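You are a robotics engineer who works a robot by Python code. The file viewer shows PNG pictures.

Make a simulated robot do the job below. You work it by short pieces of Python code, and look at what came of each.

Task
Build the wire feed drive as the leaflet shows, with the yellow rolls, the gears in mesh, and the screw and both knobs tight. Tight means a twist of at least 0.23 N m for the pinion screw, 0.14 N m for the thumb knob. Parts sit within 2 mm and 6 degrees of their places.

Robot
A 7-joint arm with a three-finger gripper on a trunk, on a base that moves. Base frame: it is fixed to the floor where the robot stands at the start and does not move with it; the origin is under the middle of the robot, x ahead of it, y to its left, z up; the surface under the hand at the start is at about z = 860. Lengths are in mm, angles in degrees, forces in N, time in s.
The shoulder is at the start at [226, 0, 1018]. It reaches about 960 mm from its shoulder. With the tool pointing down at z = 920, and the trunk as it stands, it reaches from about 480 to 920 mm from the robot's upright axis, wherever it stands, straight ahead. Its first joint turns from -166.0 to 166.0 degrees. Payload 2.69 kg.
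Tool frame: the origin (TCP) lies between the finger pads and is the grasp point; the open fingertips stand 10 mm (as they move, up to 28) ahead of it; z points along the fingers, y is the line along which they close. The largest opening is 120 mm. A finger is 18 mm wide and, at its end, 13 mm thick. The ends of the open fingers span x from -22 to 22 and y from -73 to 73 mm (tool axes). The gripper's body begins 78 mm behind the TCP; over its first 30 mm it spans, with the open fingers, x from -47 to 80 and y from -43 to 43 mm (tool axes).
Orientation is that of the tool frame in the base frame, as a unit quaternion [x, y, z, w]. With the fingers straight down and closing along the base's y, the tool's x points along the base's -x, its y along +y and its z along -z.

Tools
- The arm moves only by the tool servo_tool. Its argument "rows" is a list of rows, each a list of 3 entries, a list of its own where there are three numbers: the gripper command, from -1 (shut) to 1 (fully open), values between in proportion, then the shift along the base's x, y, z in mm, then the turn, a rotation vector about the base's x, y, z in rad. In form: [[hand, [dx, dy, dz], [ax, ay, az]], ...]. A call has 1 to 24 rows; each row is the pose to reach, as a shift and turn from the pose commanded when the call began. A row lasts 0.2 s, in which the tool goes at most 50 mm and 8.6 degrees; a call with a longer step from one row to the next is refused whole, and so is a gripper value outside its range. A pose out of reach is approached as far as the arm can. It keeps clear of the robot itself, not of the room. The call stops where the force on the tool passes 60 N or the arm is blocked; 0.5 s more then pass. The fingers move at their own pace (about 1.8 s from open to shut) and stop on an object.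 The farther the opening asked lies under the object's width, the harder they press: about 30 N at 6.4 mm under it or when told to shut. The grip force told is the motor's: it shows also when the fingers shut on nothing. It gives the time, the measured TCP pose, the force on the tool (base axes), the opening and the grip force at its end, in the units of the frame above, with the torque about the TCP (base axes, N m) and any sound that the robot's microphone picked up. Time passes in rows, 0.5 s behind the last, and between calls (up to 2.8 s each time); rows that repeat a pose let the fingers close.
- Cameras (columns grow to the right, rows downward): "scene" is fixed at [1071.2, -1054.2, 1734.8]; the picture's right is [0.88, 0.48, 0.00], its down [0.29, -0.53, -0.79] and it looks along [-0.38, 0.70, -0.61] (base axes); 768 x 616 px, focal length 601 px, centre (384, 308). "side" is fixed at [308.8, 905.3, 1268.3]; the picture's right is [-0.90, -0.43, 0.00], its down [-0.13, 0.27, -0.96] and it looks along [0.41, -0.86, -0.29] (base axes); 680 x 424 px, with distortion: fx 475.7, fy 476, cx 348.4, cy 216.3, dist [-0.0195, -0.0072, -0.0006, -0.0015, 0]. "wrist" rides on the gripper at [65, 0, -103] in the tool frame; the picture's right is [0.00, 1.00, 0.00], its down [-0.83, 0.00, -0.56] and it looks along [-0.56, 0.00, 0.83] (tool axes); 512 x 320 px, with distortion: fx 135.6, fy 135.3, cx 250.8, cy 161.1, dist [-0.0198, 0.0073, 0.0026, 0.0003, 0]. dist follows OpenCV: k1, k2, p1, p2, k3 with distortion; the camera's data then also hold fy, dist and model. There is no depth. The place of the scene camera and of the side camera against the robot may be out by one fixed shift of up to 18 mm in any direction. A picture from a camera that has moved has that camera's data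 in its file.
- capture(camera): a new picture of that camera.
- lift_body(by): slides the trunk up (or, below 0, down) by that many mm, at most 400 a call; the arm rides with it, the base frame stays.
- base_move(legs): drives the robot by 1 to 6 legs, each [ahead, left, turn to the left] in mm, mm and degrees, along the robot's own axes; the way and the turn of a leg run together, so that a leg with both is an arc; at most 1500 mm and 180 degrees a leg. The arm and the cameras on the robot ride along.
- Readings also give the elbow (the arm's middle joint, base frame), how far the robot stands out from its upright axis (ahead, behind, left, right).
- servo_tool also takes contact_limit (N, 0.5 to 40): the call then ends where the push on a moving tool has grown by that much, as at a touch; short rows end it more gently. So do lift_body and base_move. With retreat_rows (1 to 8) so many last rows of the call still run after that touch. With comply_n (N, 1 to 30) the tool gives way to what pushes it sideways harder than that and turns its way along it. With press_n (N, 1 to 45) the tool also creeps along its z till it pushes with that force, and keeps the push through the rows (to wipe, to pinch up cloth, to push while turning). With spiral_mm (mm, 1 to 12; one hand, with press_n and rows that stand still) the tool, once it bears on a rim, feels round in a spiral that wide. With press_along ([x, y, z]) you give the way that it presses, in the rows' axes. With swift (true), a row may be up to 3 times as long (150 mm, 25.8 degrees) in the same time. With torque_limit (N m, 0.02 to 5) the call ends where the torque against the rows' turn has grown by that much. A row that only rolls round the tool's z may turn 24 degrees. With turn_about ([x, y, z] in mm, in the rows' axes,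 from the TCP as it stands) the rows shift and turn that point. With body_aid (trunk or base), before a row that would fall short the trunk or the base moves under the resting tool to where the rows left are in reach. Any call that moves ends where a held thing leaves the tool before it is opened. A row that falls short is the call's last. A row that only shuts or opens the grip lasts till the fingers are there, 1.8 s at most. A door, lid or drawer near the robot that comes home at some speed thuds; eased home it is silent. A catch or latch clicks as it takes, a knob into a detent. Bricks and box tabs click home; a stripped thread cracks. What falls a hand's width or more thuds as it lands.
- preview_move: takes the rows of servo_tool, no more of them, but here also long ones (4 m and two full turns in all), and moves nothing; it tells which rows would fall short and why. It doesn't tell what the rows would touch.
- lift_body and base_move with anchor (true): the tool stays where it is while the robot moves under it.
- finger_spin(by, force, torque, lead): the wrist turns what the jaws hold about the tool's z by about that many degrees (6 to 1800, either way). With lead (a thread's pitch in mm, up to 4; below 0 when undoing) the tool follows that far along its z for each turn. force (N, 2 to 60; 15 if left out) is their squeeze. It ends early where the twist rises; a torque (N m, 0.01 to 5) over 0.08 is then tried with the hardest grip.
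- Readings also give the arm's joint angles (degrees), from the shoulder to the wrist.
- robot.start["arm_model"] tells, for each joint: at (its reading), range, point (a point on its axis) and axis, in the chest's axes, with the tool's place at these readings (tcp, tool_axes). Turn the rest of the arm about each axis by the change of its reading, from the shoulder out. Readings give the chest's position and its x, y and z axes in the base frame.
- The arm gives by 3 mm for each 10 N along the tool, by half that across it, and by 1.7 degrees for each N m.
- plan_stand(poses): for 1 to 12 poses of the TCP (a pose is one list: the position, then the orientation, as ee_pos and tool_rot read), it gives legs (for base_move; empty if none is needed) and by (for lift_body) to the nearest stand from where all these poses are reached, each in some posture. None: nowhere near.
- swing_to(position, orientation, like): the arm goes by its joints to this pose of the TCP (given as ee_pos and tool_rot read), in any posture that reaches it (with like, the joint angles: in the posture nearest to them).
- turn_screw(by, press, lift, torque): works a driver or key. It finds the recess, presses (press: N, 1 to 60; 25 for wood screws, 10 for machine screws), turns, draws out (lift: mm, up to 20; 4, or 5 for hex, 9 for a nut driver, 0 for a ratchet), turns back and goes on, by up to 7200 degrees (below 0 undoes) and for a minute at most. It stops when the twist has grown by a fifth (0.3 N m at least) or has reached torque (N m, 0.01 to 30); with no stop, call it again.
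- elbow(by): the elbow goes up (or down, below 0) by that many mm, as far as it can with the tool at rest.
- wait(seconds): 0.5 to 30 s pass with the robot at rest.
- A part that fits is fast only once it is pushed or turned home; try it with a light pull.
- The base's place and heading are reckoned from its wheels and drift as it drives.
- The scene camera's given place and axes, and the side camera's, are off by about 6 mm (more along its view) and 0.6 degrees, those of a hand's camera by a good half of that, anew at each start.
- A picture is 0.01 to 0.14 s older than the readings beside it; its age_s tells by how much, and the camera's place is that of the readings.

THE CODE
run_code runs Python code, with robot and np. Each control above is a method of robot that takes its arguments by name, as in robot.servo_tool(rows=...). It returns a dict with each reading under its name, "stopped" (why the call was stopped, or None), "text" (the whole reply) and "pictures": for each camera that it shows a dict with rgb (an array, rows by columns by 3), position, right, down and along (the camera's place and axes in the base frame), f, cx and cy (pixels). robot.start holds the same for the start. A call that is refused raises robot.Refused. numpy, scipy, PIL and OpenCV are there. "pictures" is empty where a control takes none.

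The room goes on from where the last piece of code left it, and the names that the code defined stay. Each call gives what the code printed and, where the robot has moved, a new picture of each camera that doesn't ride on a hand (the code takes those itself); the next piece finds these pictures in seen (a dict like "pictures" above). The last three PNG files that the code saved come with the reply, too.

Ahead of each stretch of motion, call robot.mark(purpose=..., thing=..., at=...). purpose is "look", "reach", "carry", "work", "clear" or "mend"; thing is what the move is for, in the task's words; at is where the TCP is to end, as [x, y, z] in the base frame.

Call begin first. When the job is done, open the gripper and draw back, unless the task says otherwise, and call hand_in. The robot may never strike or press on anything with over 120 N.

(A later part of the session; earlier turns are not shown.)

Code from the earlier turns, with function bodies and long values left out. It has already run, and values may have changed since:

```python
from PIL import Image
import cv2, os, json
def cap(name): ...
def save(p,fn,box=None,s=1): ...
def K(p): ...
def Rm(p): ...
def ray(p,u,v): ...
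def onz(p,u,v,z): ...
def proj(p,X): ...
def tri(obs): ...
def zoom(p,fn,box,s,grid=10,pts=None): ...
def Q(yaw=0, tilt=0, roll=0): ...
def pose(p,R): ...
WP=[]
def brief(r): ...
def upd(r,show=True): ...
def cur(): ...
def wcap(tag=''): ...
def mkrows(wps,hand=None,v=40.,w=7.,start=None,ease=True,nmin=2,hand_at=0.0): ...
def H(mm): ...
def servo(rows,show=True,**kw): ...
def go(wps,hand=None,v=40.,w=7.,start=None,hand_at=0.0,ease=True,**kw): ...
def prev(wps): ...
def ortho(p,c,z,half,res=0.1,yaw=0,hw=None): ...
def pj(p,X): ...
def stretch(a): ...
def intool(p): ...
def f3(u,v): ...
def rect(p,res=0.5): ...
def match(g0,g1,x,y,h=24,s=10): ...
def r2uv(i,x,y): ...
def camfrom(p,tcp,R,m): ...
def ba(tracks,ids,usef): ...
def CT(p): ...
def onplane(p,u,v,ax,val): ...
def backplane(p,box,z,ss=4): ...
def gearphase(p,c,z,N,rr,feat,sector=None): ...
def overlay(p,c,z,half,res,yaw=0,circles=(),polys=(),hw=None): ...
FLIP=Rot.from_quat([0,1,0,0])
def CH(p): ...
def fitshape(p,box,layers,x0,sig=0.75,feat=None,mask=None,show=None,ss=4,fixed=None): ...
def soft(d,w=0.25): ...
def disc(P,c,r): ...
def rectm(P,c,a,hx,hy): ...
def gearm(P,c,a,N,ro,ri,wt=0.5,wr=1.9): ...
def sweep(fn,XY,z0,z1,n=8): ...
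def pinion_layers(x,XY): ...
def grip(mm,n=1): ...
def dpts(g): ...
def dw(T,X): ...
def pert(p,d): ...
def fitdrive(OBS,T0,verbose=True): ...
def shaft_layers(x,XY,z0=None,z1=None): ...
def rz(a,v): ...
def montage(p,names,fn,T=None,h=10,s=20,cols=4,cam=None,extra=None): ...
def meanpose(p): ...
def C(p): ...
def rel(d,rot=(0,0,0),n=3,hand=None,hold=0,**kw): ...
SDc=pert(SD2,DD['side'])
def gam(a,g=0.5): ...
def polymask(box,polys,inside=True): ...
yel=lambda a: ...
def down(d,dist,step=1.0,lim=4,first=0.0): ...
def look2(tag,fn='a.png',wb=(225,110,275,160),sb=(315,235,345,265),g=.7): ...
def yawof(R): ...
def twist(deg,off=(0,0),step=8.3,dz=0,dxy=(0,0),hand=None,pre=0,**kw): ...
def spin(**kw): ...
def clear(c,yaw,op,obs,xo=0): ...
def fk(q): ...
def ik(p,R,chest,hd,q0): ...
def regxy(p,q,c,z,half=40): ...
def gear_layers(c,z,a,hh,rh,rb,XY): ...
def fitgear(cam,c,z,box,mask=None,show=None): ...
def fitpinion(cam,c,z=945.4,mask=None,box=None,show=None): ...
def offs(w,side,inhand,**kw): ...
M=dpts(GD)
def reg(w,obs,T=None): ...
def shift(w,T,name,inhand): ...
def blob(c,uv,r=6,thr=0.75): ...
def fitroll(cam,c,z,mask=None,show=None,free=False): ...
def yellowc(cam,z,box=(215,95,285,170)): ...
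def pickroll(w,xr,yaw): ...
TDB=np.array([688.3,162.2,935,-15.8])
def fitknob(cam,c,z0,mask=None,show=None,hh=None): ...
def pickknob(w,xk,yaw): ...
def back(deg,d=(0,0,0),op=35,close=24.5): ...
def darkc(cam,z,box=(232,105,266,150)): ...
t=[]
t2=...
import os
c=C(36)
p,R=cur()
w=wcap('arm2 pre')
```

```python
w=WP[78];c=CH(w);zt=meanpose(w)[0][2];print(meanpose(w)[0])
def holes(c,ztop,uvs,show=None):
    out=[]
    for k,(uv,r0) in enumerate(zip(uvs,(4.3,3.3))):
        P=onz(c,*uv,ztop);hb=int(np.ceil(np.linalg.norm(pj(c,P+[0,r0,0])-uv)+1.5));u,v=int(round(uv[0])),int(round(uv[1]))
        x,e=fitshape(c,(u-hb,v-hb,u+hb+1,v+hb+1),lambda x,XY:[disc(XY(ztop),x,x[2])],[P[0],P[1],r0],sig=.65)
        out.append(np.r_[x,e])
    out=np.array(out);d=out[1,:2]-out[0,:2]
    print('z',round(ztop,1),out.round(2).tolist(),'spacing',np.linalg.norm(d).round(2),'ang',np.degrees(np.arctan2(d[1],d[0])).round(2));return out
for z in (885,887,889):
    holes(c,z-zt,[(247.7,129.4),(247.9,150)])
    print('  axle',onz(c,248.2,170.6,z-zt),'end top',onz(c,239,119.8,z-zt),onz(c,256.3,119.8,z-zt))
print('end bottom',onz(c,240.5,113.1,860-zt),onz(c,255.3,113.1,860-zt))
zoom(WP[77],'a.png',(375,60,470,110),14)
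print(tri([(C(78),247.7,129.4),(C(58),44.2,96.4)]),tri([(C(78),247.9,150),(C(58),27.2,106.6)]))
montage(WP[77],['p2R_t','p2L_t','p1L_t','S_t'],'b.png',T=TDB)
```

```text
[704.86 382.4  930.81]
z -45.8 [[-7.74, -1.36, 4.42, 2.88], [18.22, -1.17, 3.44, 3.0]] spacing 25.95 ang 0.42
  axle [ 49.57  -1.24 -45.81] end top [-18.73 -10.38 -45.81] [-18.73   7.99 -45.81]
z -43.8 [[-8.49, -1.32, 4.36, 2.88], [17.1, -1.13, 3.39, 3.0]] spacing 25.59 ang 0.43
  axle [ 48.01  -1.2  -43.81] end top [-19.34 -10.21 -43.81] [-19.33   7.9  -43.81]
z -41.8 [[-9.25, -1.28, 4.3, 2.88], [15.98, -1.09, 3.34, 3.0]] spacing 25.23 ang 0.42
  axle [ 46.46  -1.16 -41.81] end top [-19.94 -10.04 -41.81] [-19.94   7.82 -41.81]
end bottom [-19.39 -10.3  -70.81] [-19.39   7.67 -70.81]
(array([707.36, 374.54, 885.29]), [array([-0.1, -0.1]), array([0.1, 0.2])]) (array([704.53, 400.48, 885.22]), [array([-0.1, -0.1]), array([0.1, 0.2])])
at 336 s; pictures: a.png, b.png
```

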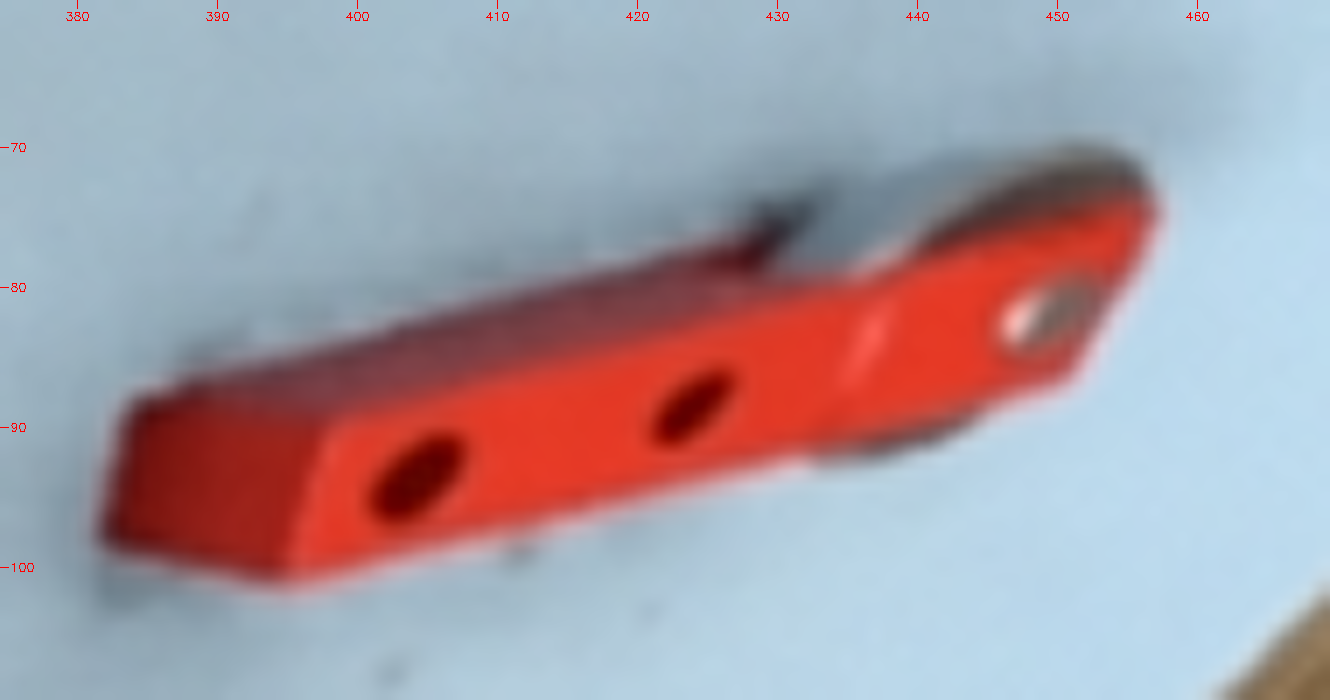

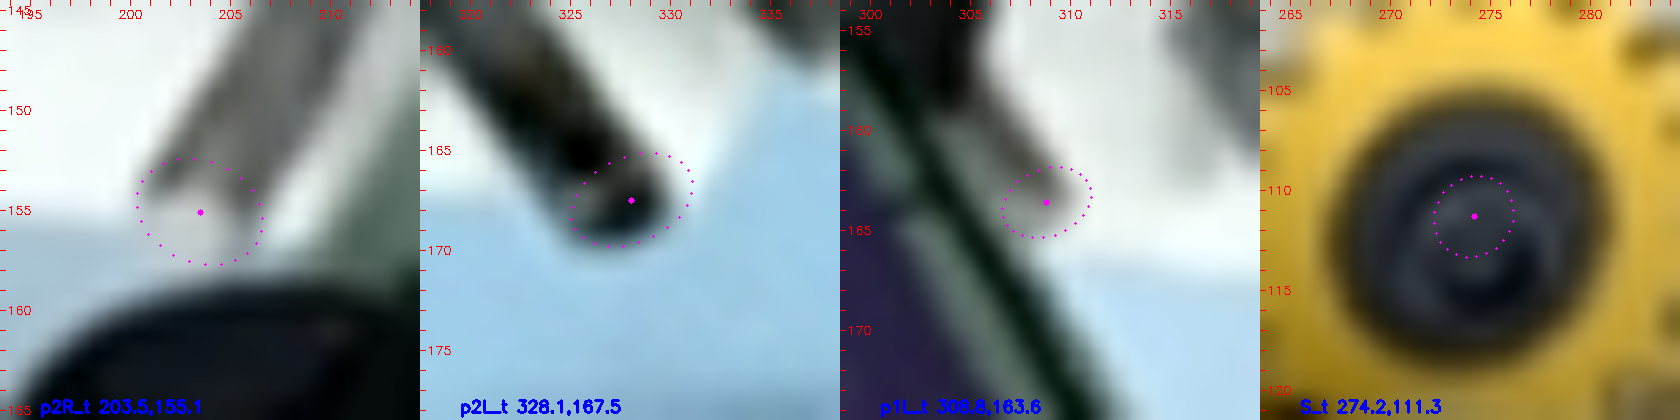

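```python
p,R=meanpose(w);y=yawof(R);d=rz(y,[3.8,-1.3])
tgt=[p[0]+d[0],p[1]+d[1],906.3]
robot.mark(purpose='reach',thing='pressure arm (red)',at=tgt)
r=go([(tgt,Q(y+.4))],start=(p,R),v=10,hand=H(30))
w=look2('arm2 down',wb=(225,105,275,190),sb=(222,305,292,385))
holes(CH(w),886-meanpose(w)[0][2],[pj(CH(w),[-12,0,-20.5]),pj(CH(w),[14,0,-20.5])])
```

```text
t 337.4 pos [706.3, 387.1, 906.7] rot [0.744, -0.668, -0.001, 0.002] F [-0.1, -0.1, 1.3] M [-0.03, -0.01, 0.0] open 29.8 gf 0.1 
  J [-21.7, 100.7, -81.9, 93.1, 101.4, -97.3, 4.1] elbow [737.6, 29.6, 1091.9] base [170.6, 26.6, -16.0] chest [293.1, -12.2, 1019.4] stopped None
  >> joints allow a turn about the tool's z of: [170.0, -170.0]
wrist pic 79 arm2 down [706.3 387.1 906.7]
mean pose [706.6  387.4  906.98] lean [-0.21 -0.06]
z -21.0 [[-12.29, 0.6, 4.4, 3.44], [13.42, 0.44, 3.49, 2.02]] spacing 25.71 ang -0.36
at 337 s; pictures: scene, side, a.png
```

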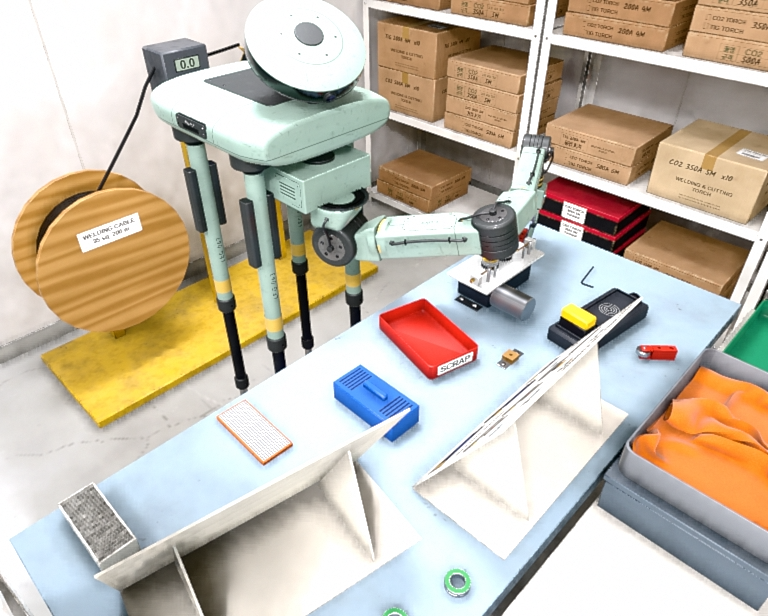

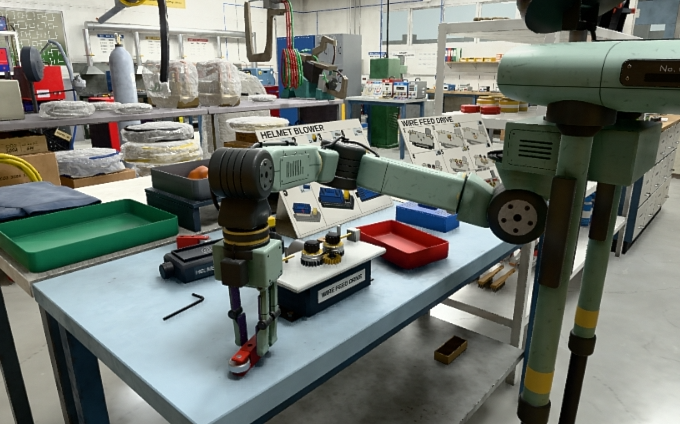

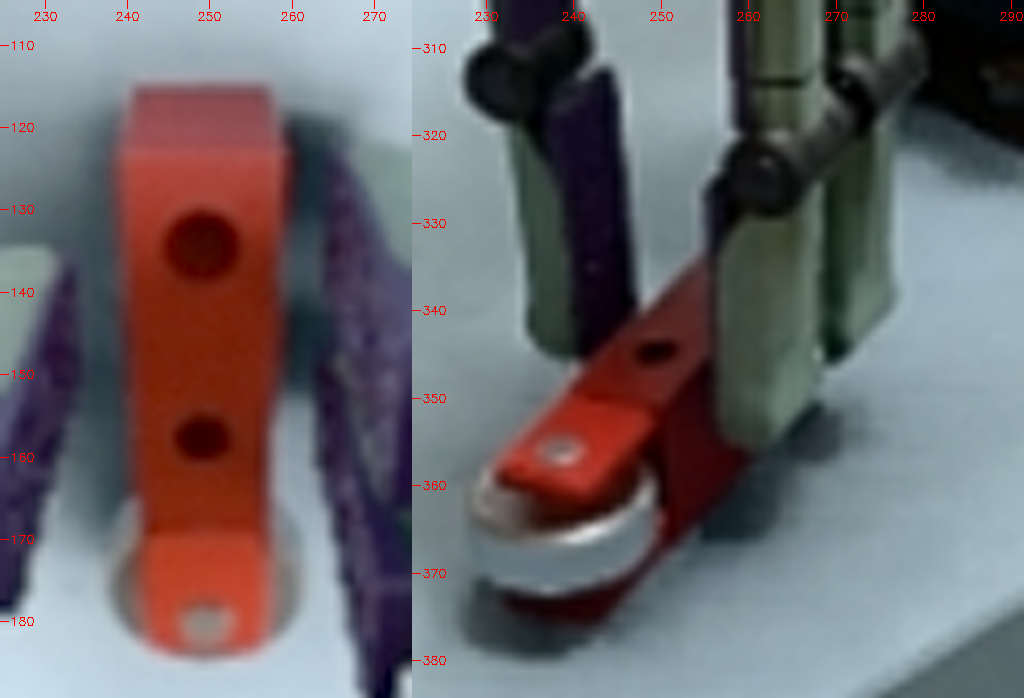

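```python
r=grip(13)
w=look2('arm2 held',wb=(225,105,275,190),sb=(222,305,292,385))
for z in(-21,-22.5): hA=holes(CH(w),z,[pj(CH(w),[-12,0,-21]),pj(CH(w),[13.5,0,-21])])
```

```text
t 338.7 pos [706.5, 386.7, 906.7] rot [0.747, -0.664, -0.001, 0.001] F [0.9, -0.4, 0.2] M [0.04, -0.02, -0.04] open 18.0 gf 23.6 
  J [-21.7, 100.7, -81.9, 93.1, 101.3, -97.4, 3.6] elbow [737.6, 29.6, 1091.9] base [170.7, 26.6, -16.0] chest [293.1, -12.3, 1019.4] stopped None
  >> mean force: [0.05, 0.09, 0.37] | joints allow a turn about the tool's z of: [170.0, -170.0]
wrist pic 80 arm2 held [706.5 386.7 906.7]
mean pose [706.32 386.42 906.58] lean [-0.13 -0.06]
z -21 [[-12.36, 0.32, 4.44, 5.39], [13.29, 0.08, 3.58, 2.59]] spacing 25.66 ang -0.54
z -22.5 [[-11.73, 0.3, 4.5, 5.39], [14.25, 0.05, 3.63, 2.59]] spacing 25.98 ang -0.54
at 339 s; pictures: scene, side, a.png
```

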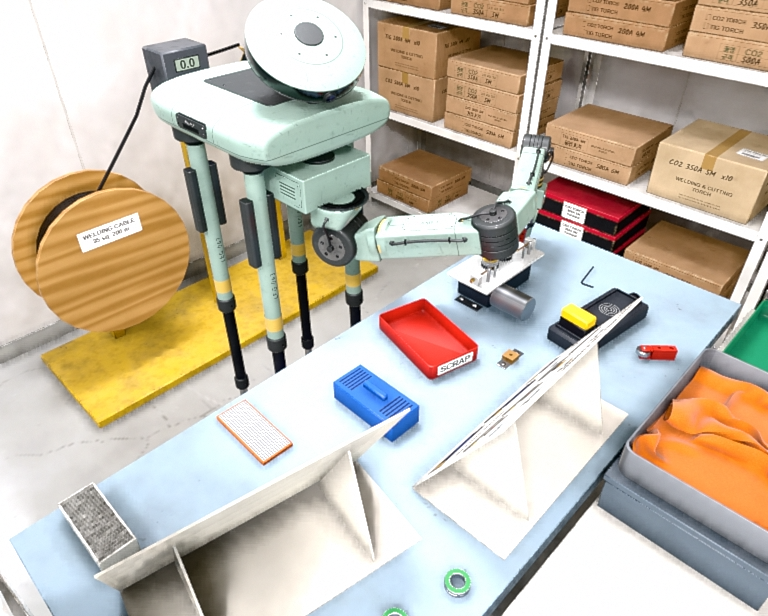

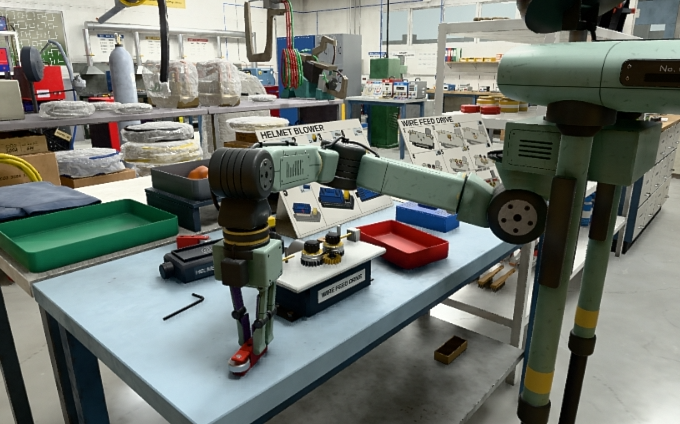

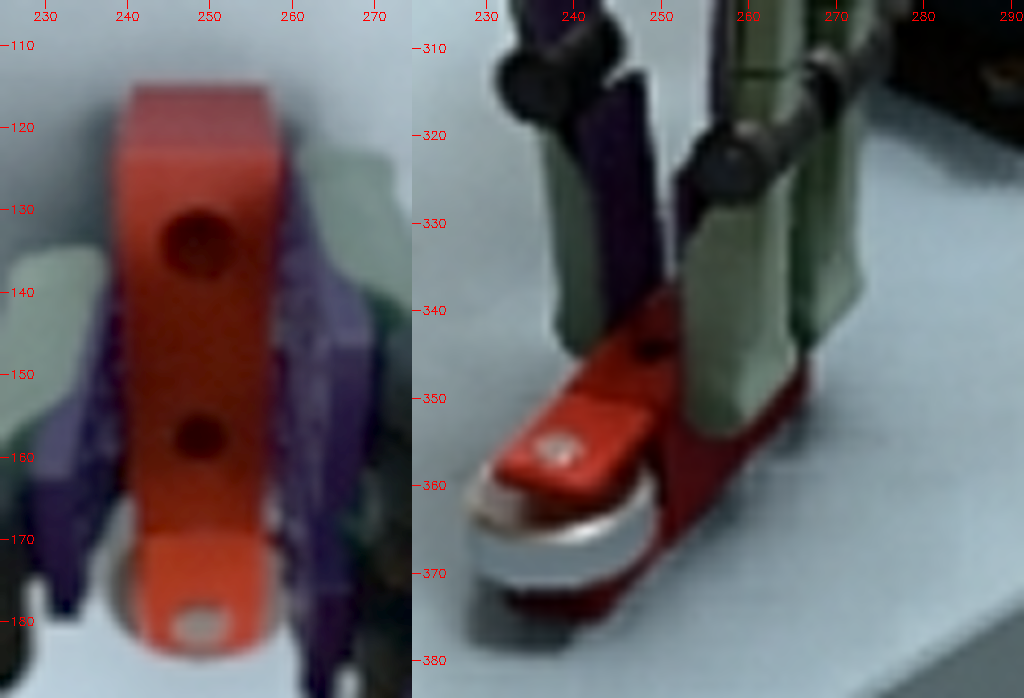

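```python
print(TDB)
yR=TDB[3]+90+0.4
t1=dw(TDB,(58.5,-38,0));t1[2]=1026;tf=dw(TDB,(58.5,-72,46.6))
robot.mark(purpose='carry',thing='pressure arm (red)',at=[float(x) for x in tf])
p,R=meanpose(w);tm=dw(TDB,(58.5,90,0))
r=go([([p[0],p[1],940],R),([722,365,1025],Q(90)),([tm[0]-8,tm[1],1048],Q(80)),(t1,Q(yR))],start=(p,R),v=32)
w=wcap('arm2 over')
Image.fromarray(cv2.resize(w['rgb'],None,fx=2.5,fy=2.5,interpolation=cv2.INTER_CUBIC)).save('a.png')
zoom(w,'b.png',(215,30,295,130),12,pts=pj(C(w),dw(TDB,[M[n] for n in('p2R_t','p2R_b','p1R_t','p1R_b','tubeR')])))
hA=holes(CH(w),-21.5,[pj(CH(w),[-12,0,-21]),pj(CH(w),[13.5,0,-21])])
```

```text
[688.3 162.2 935.  -15.8]
t 342.1 pos [730.8, 110.3, 1027.5] rot [-0.603, 0.798, -0.002, 0.001] F [-0.3, 0.6, -1.7] M [-0.07, 0.0, -0.01] open 18.0 gf 23.1 
  J [22.8, 108.0, -61.6, 115.1, 119.2, -106.2, 11.0] elbow [672.3, -228.8, 1144.0] base [170.6, 26.6, -16.0] chest [293.1, -12.2, 1018.9] stopped None
  >> joints allow a turn about the tool's z of: [170.0, -180.0]
wrist pic 81 arm2 over [ 730.8  110.3 1027.5]
z -21.5 [[-12.53, -0.14, 4.15, 7.0], [13.88, -0.25, 3.65, 4.12]] spacing 26.41 ang -0.23
at 342 s; pictures: scene, side, a.png, b.png
```

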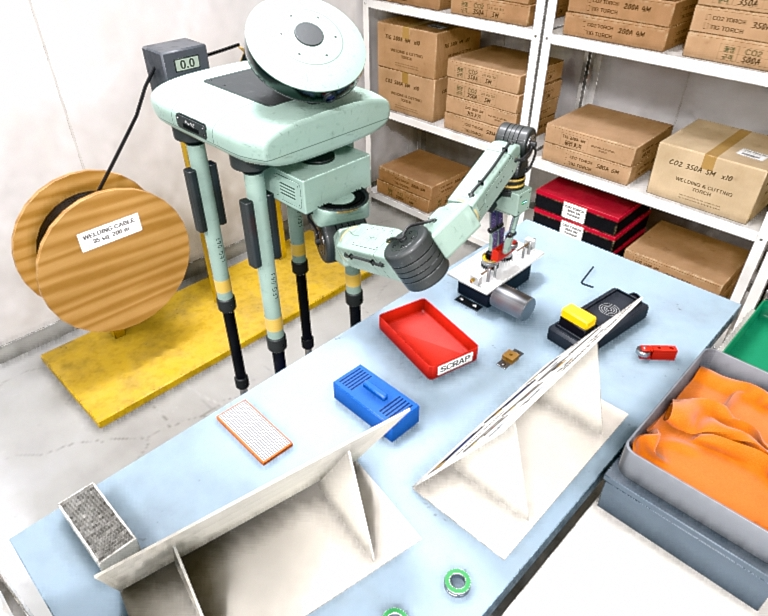

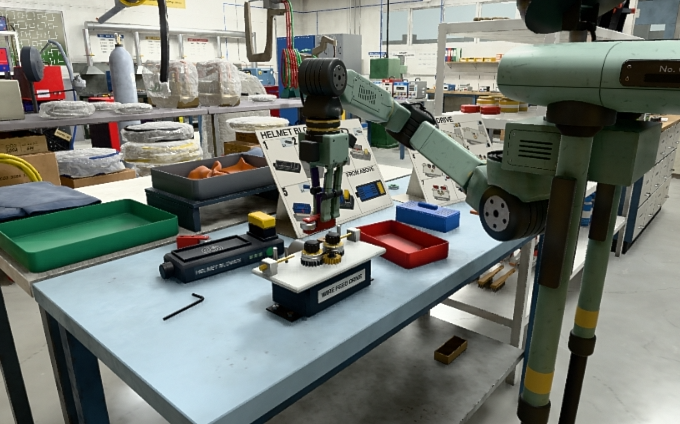

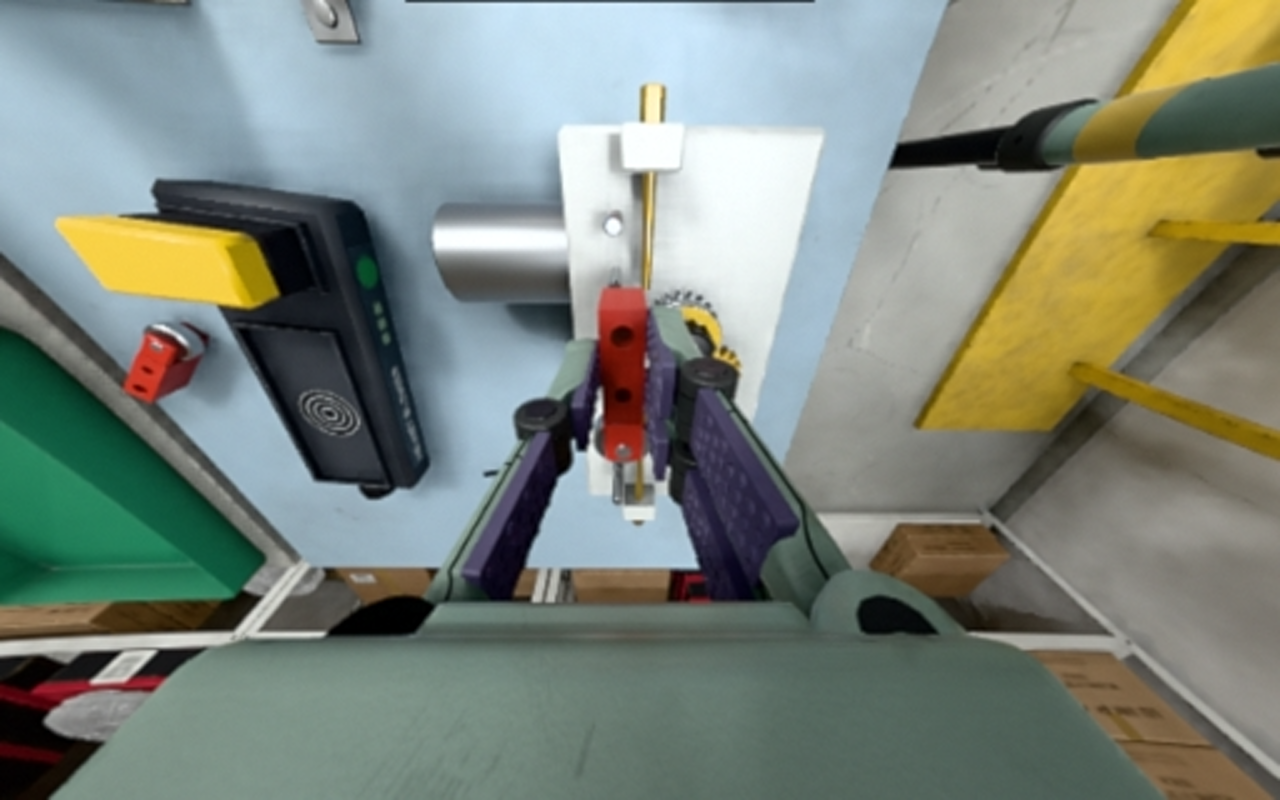

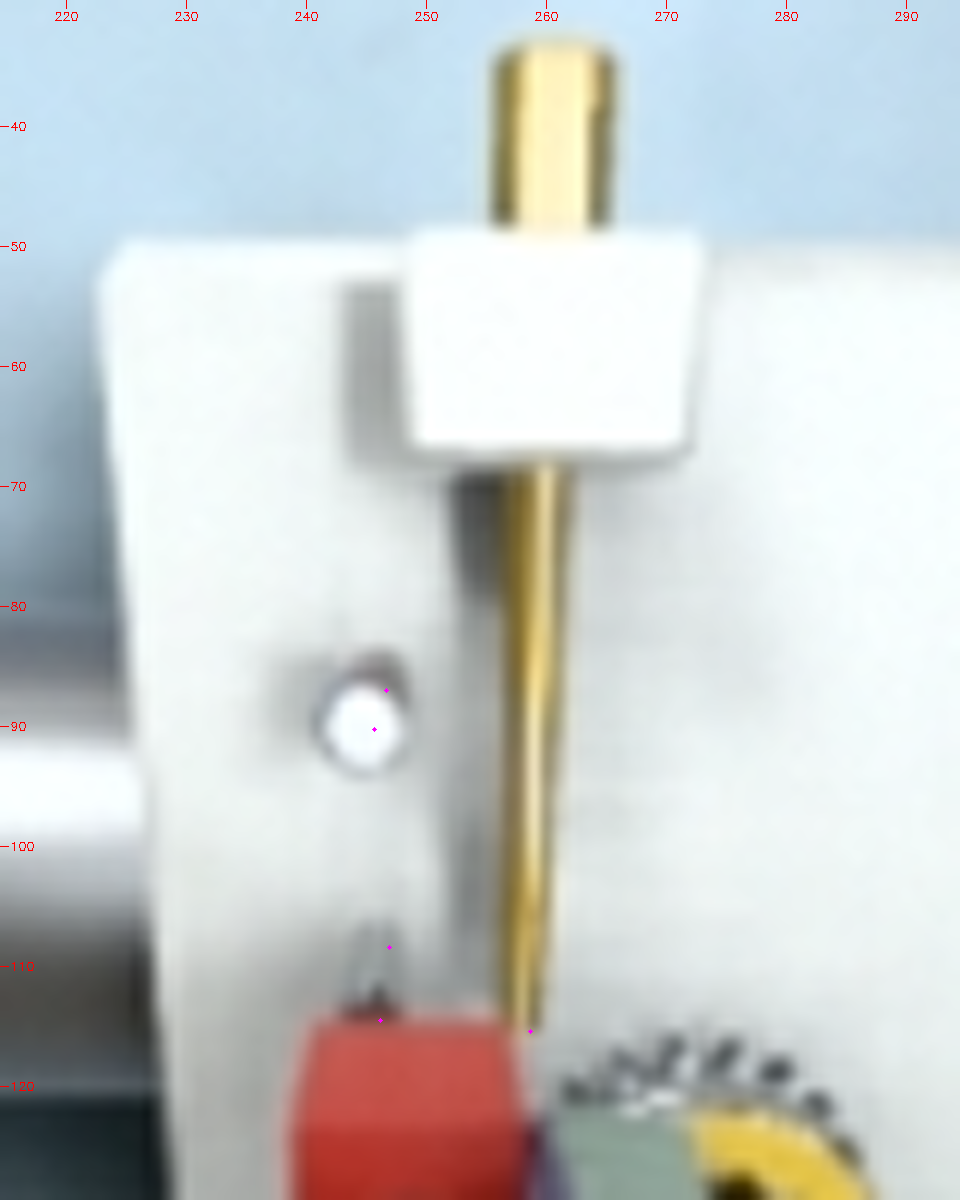

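```python
w=WP[81];c=C(w);p,R=meanpose(w);print(p,yawof(R),np.degrees(R.apply([0,0,1])[:2]))
P=onz(c,244.8,89.8,970.6)
x,e=fitshape(c,(238,81,252,97),lambda x,XY:[sweep(lambda P:disc(P,x,x[2]),XY,935,970),disc(XY(970.6),x,x[3])],[P[0],P[1],4,3.2],sig=.65,show='c.png');print(P,x,e)
montage(w,['p2R_t','p1R_b','p2L_t','p2L_b'],'a.png',T=TDB)
for z in (959,961,963): print(z,[rz(-TDB[3],onz(c,*uv,z)[:2]-x[:2]).round(1) for uv in[(247.7,48.3),(273.7,48.7),(248.7,67),(272,67.2)]])
print('plate edge',[rz(-TDB[3],onz(c,*uv,935)[:2]-x[:2]).round(1) for uv in[(222.7,53),(228.9,127)]])
print('tube',[rz(-TDB[3],onz(c,*uv,951)[:2]-x[:2]).round(1) for uv in[(260.7,36),(259.3,70),(258.0,113)]])
Image.fromarray(np.hstack([gam(zoom(WP[i],None,(230,105,270,210),10),.7) for i in (80,81)])).save('b.png')
```

```text
[ 730.93  110.54 1027.12] 74.30042402295166 [ 0.21 -0.11]
[722.43  64.76 970.6 ] [722.46  65.17   3.53   3.08] 13.517458284530107
959 [array([ -2.9, -35. ]), array([-27.8, -34.8]), array([ -3.8, -20.1]), array([-27.4, -20. ])]
961 [array([ -3. , -34.8]), array([-27.5, -34.6]), array([ -3.8, -20.1]), array([-27.2, -20. ])]
963 [array([ -3. , -34.6]), array([-27.3, -34.4]), array([ -3.9, -20. ]), array([-26.9, -19.9])]
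plate edge [array([ 25.3, -33.7]), array([25.6, 51.7])]
tube [array([-15.4, -45.3]), array([-15.1, -17.6]), array([-15.1,  27.7])]
at 342 s; pictures: c.png, a.png, b.png
```

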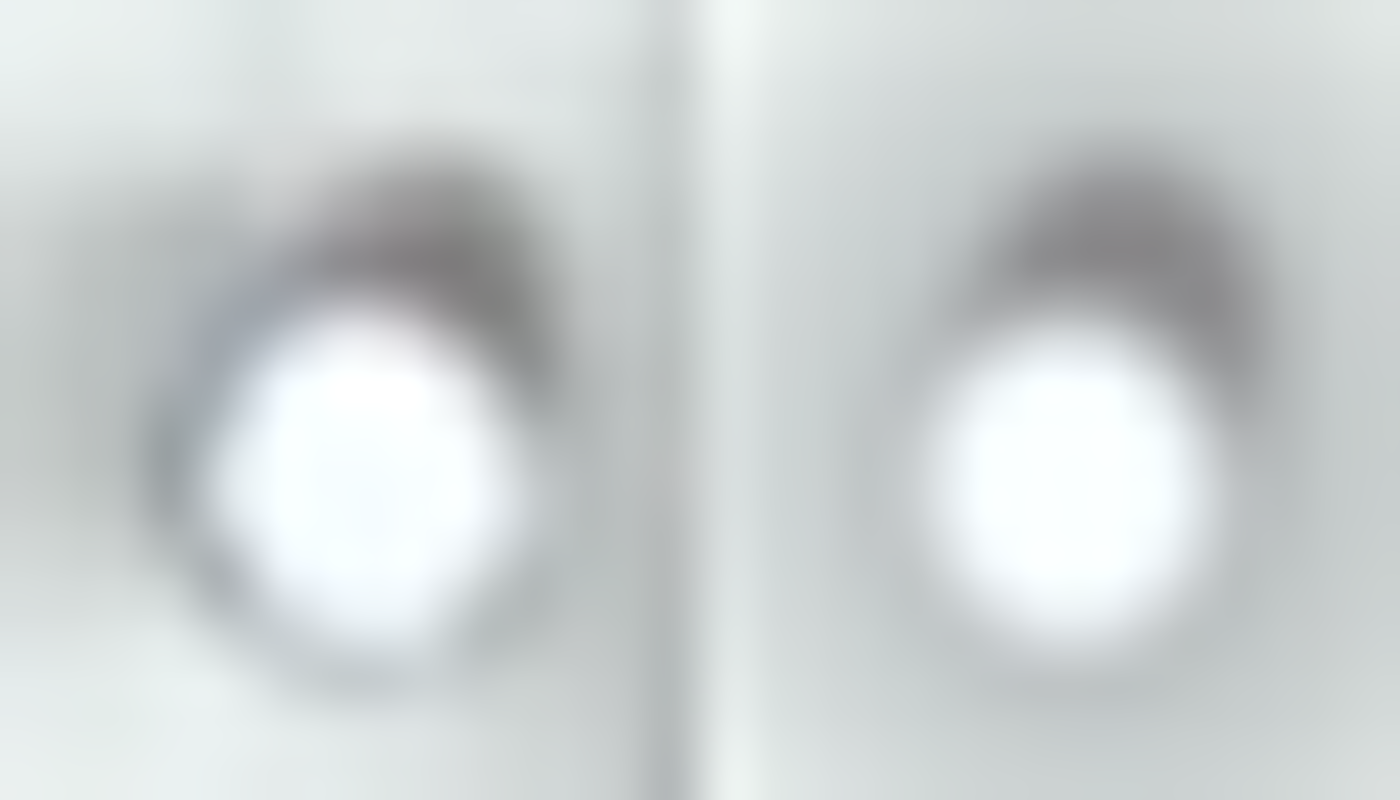

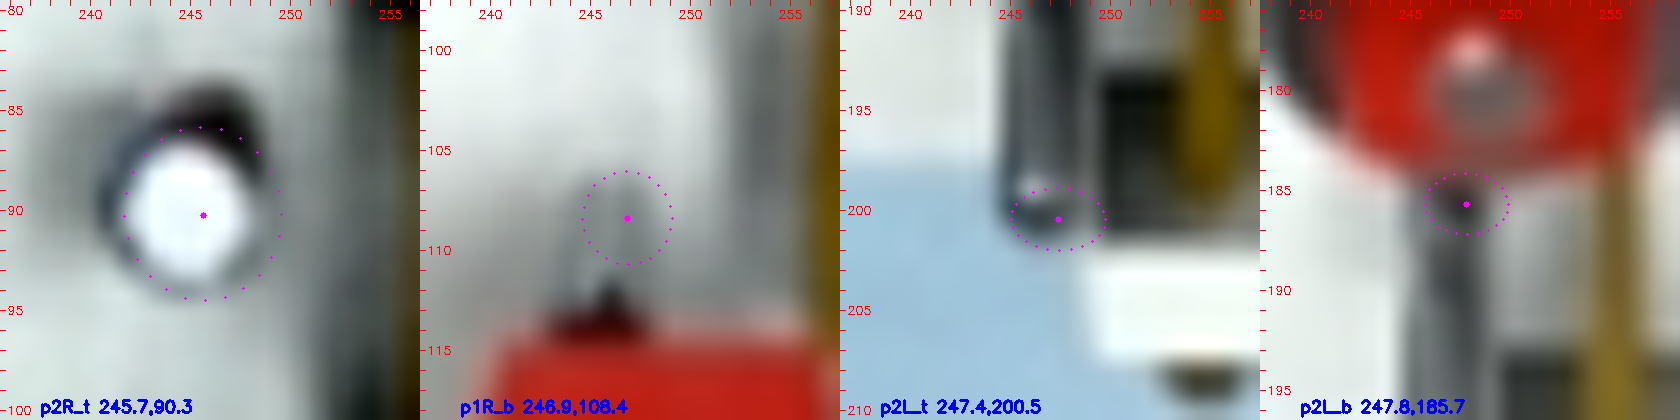

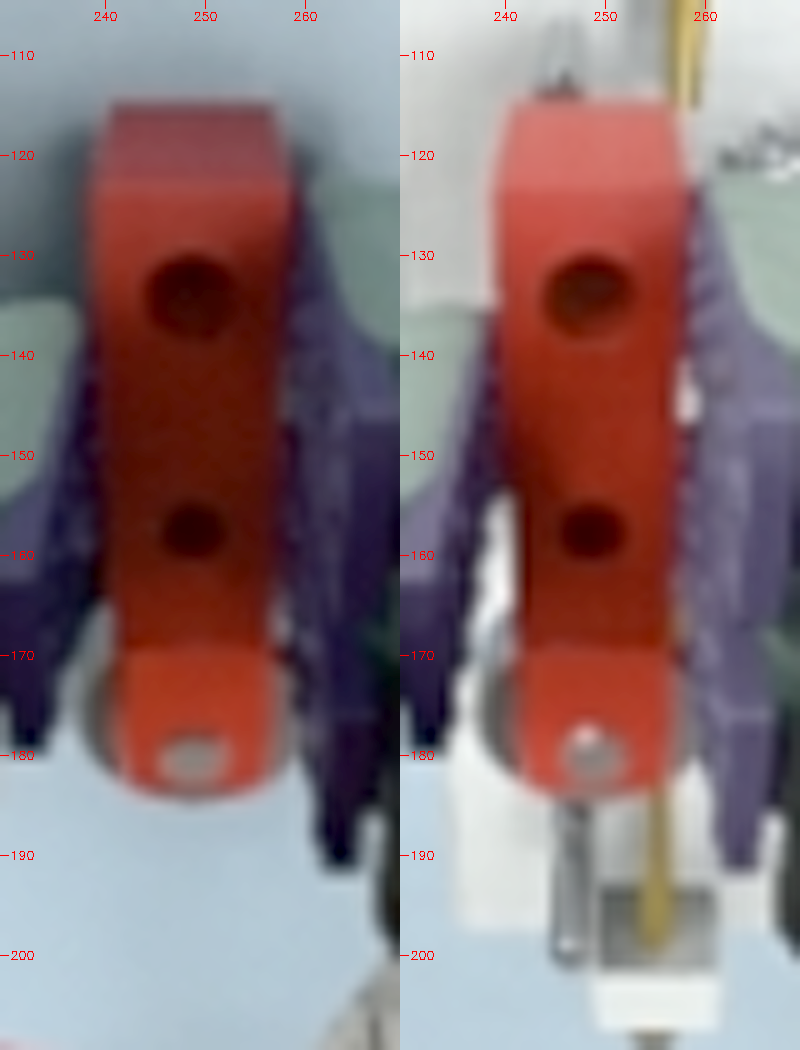

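```python
T=reg(w,{'p2R_t':(244.75,89.9),'p2L_t':(246.6,199.8),'p1R_b':(246,108.2)})
P2=dw(T,M['p2R_t']);print(P2)
# landmarks seen in this picture, kept in the drive frame
def inD(T,X): return (*rz(-T[3],X[:2]-T[:2]),X[2]-T[2])
def blockfit(c,T,side,show=None,ztop=961):
    cc=dw(T,(43.2,side*111.3,26));uv=pj(c,dw(T,[(a,side*b,z) for a in(27,60) for b in(97,133) for z in(16,26)]))
    box=(int(uv[:,0].min()),int(uv[:,1].min()),int(uv[:,0].max())+1,int(uv[:,1].max())+1)
    def L(x,XY):
        o=lambda b:x[:2]+rz(T[3],[0,side*b])
        return [rectm(XY(951),o(-30),T[3],x[2],30),rectm(XY(951),o(9),T[3],x[3],x[4]),rectm(XY(ztop),x,T[3],12,x[5])]
    return fitshape(c,box,L,[cc[0],cc[1],3,5,9.5,7],feat=lambda im:im[...,0]-im[...,2],sig=.9,show=show)
xb,e=blockfit(c,T,-1,'c.png');print(xb,e,inD(T,np.r_[xb[:2],961]));T81=T;BR=np.array(inD(T,np.r_[xb[:2],961]))
yR=T[3]+90+0.3;IH=np.array([-12.3,0.1,-46.6])
tg=P2-(Q(yR)*FLIP.inv()).apply(IH)+[0,0,2.5];print(tg,yR)
r=go([(tg,Q(yR))],start=(p,R),v=10)
w=wcap('arm2 2 over');c=C(w);p,R=meanpose(w)
print('hole',p+(R*FLIP.inv()).apply(IH),'yaw',yawof(R),'lean',np.degrees(R.apply([0,0,1])[:2]))
cc=dw(T,(45,-105,0))
Image.fromarray(np.hstack([ortho(C(i),cc,961,32,.08,T[3]-90) for i in(81,82)])).save('a.png')
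zoom(w,'b.png',(215,55,295,225),7,pts=pj(C(w),dw(T,[M[n] for n in('p2R_t','p2R_b','p2L_t','p2L_b','p1L_t','p1L_b','tubeL')])));
```

```text
reg [689.4  161.7  934.42 -15.9 ] [-0.1 -0.   0.   0.3  0.1 -0.1]
[722.63  64.85 970.  ]
[700.49  43.68   2.87   4.87  11.89   7.81] 6.931742029980977 (np.float64(43.012771021281246), np.float64(-110.4635269572626), np.float64(26.5838642581856))
[ 726.03   76.67 1019.1 ] 74.39682948737222
t 343.8 pos [730.0, 76.1, 1019.3] rot [-0.604, 0.797, 0.002, -0.002] F [-0.1, -0.6, -1.3] M [-0.05, 0.0, 0.03] open 18.0 gf 23.9 
  J [29.9, 108.8, -62.0, 118.0, 120.8, -103.9, 6.5] elbow [644.3, -258.5, 1150.0] base [170.7, 26.6, -16.0] chest [293.1, -12.3, 1018.9] stopped None
  >> joints allow a turn about the tool's z of: [170.0, -180.0]
wrist pic 82 arm2 2 over [ 730.    76.1 1019.3]
hole [725.46  64.1  972.38] yaw 74.4580115996573 lean [-0.33  0.04]
at 344 s; pictures: scene, side, c.png, a.png, b.png
```

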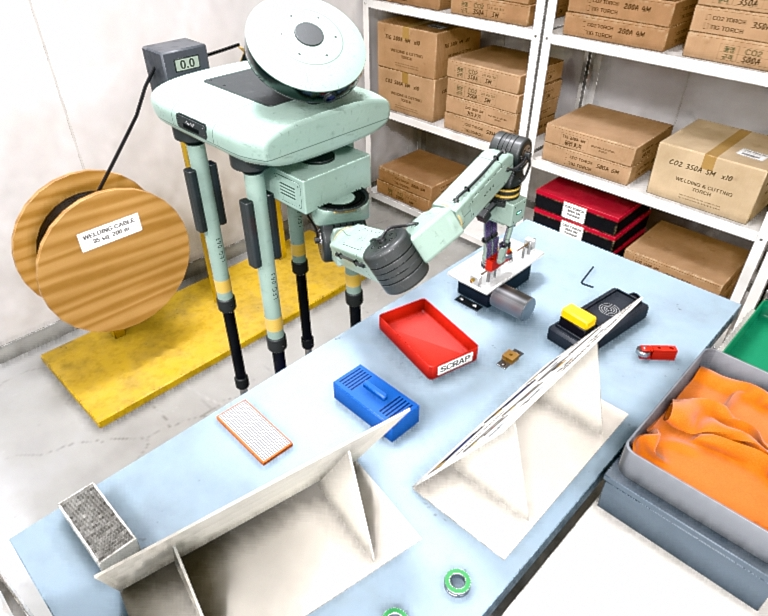

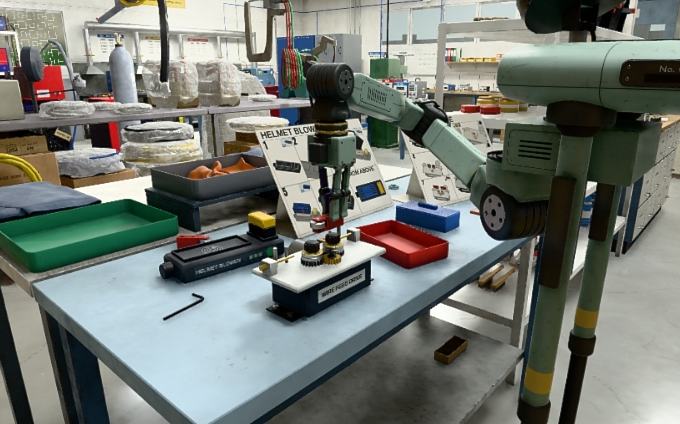

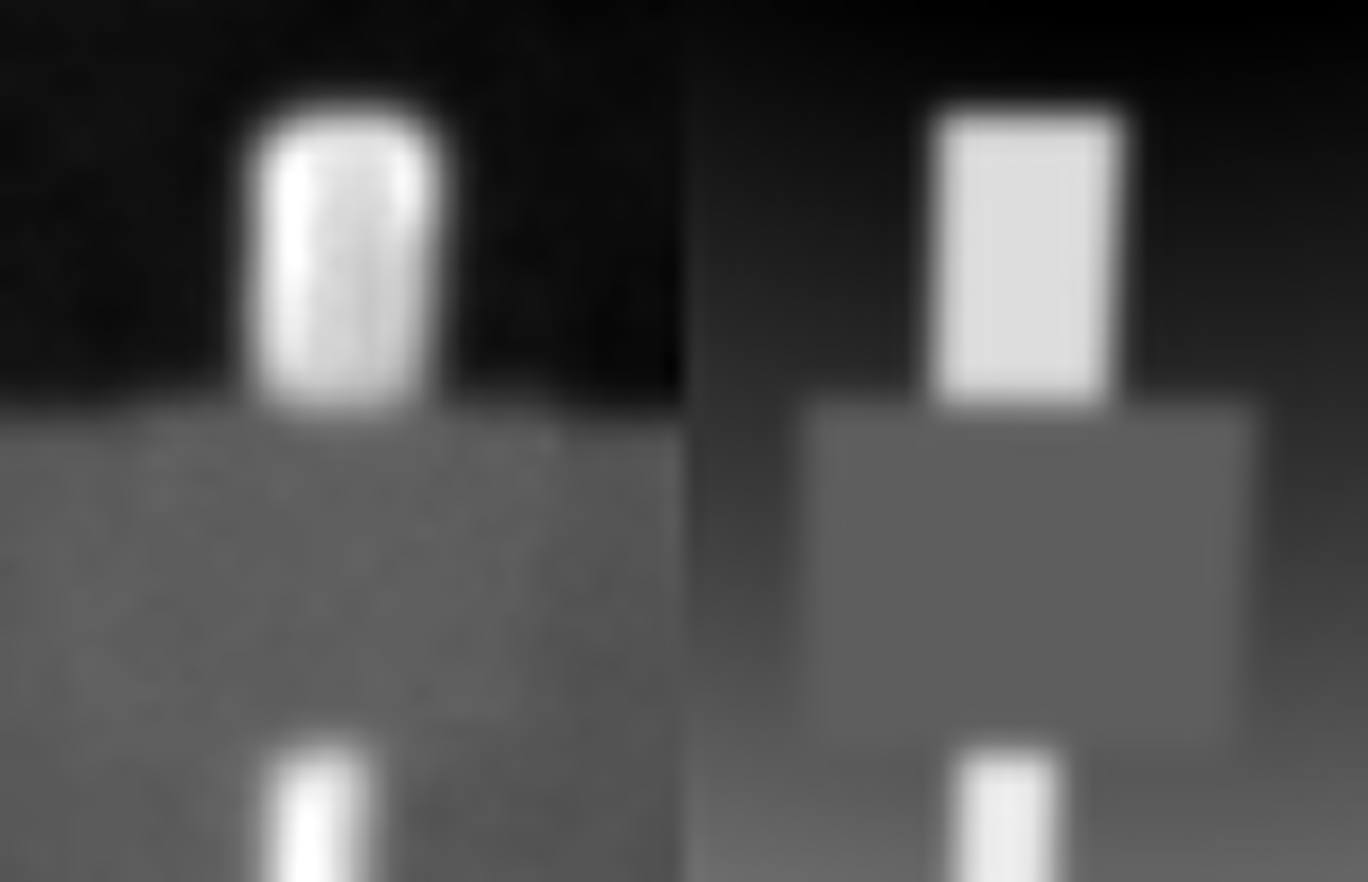

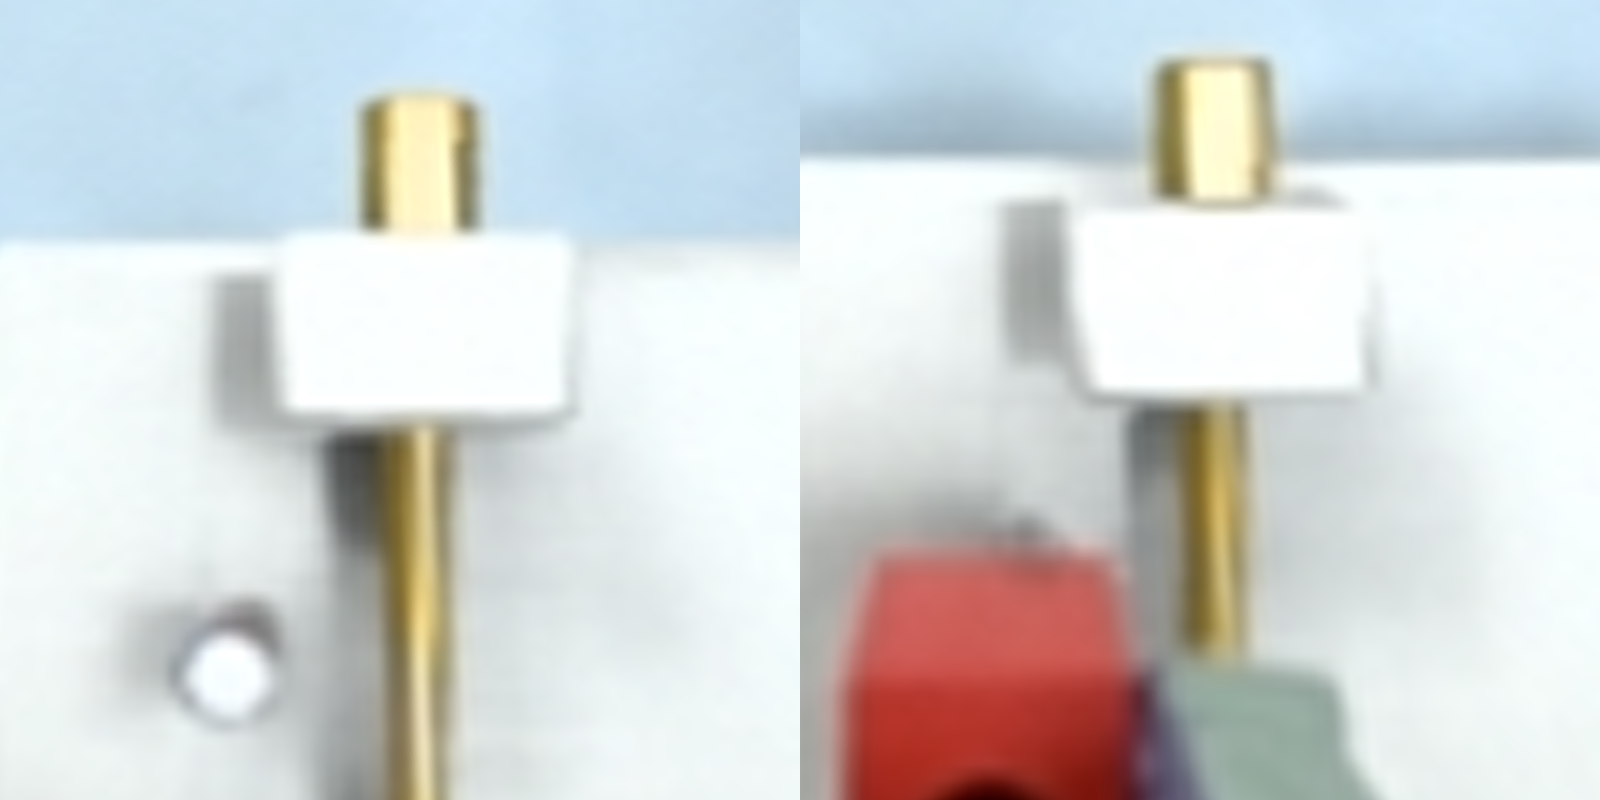

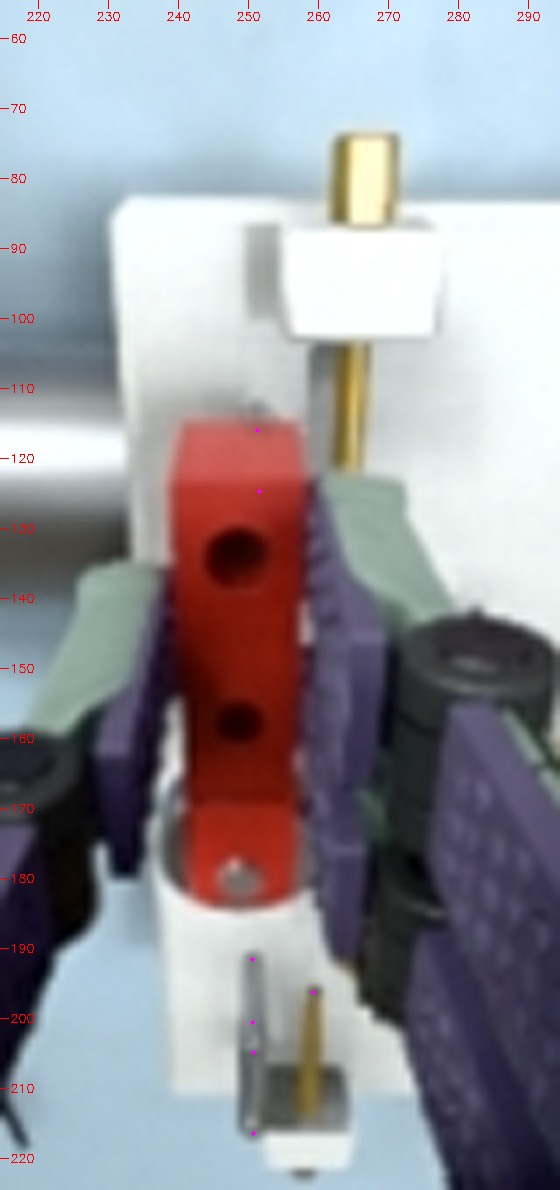

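```python
r=rel([-2.4,-0.5,-1.0],n=2)
def chk(tag,T,side,ref,fn='a.png'):
    w=wcap(tag);p,R=meanpose(w)
    h=p+(R*FLIP.inv()).apply(IH);print('hole',h,'in drive',np.round(inD(T,h),2),'yaw',yawof(R),'lean',np.degrees(R.apply([0,0,1])[:2]))
    cc=dw(T,(50,side*100,0));t=[]
    for cam in [C(i) for i in ref]+[C(w)]:
        a=overlay(cam,cc,960,34,.08,T[3]+side*90,hw=24,circles=[(dw(T,(58.5,side*84,0)),4)],polys=[dw(T,[(31.2,side*104,25),(55.2,side*104,25),(55.2,side*118,25),(31.2,side*118,25)])]);t.append(a)
        x,e=blockfit(cam,T,side,ztop=960);print('  block',np.round(inD(T,np.r_[x[:2],960]),2),x[2:],'inner edge',abs(inD(T,np.r_[x[:2],960])[1])-x[5],round(e,1))
    Image.fromarray(np.hstack(t)).save(fn);return w
w=chk('arm2 1 over',T,-1,[81,82])
Image.fromarray(np.hstack([stretch(zoom(WP[i],None,(235,98,270,128),20)) for i in (82,83)])).save('b.png')
print('pin foot edge if centred',pj(CH(w),[IH[0]-4,IH[1],934.6-meanpose(w)[0][2]]))
```

```text
t 344.5 pos [728.0, 76.7, 1017.6] rot [-0.603, 0.797, 0.001, -0.001] F [1.6, 0.9, 2.4] M [0.02, -0.03, 0.0] open 18.0 gf 23.2 
  J [30.1, 108.8, -61.8, 118.3, 120.9, -103.9, 6.7] elbow [644.3, -261.3, 1149.2] base [170.7, 26.6, -16.0] chest [293.0, -12.2, 1018.9] stopped None
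  >> joints allow a turn about the tool's z of: [170.0, -180.0]
wrist pic 83 arm2 1 over [ 728.    76.7 1017.6]
hole [723.63  64.97 970.56] in drive [ 59.43 -83.65  36.15] yaw 74.38983390824674 lean [-0.15  0.08]
  block [  43.01 -110.55   25.58] [ 2.87  4.87 11.79  7.8 ] inner edge 102.7565935915004 6.9
  block [  42.85 -112.33   25.58] [ 2.3   5.08 10.97  8.54] inner edge 103.79479032109575 6.7
  block [  42.3  -111.18   25.58] [ 2.41  5.2  10.28  7.86] inner edge 103.31944542372983 8.2
pin foot edge if centred [249.16 113.18]
at 345 s; pictures: scene, side, a.png, b.png
```

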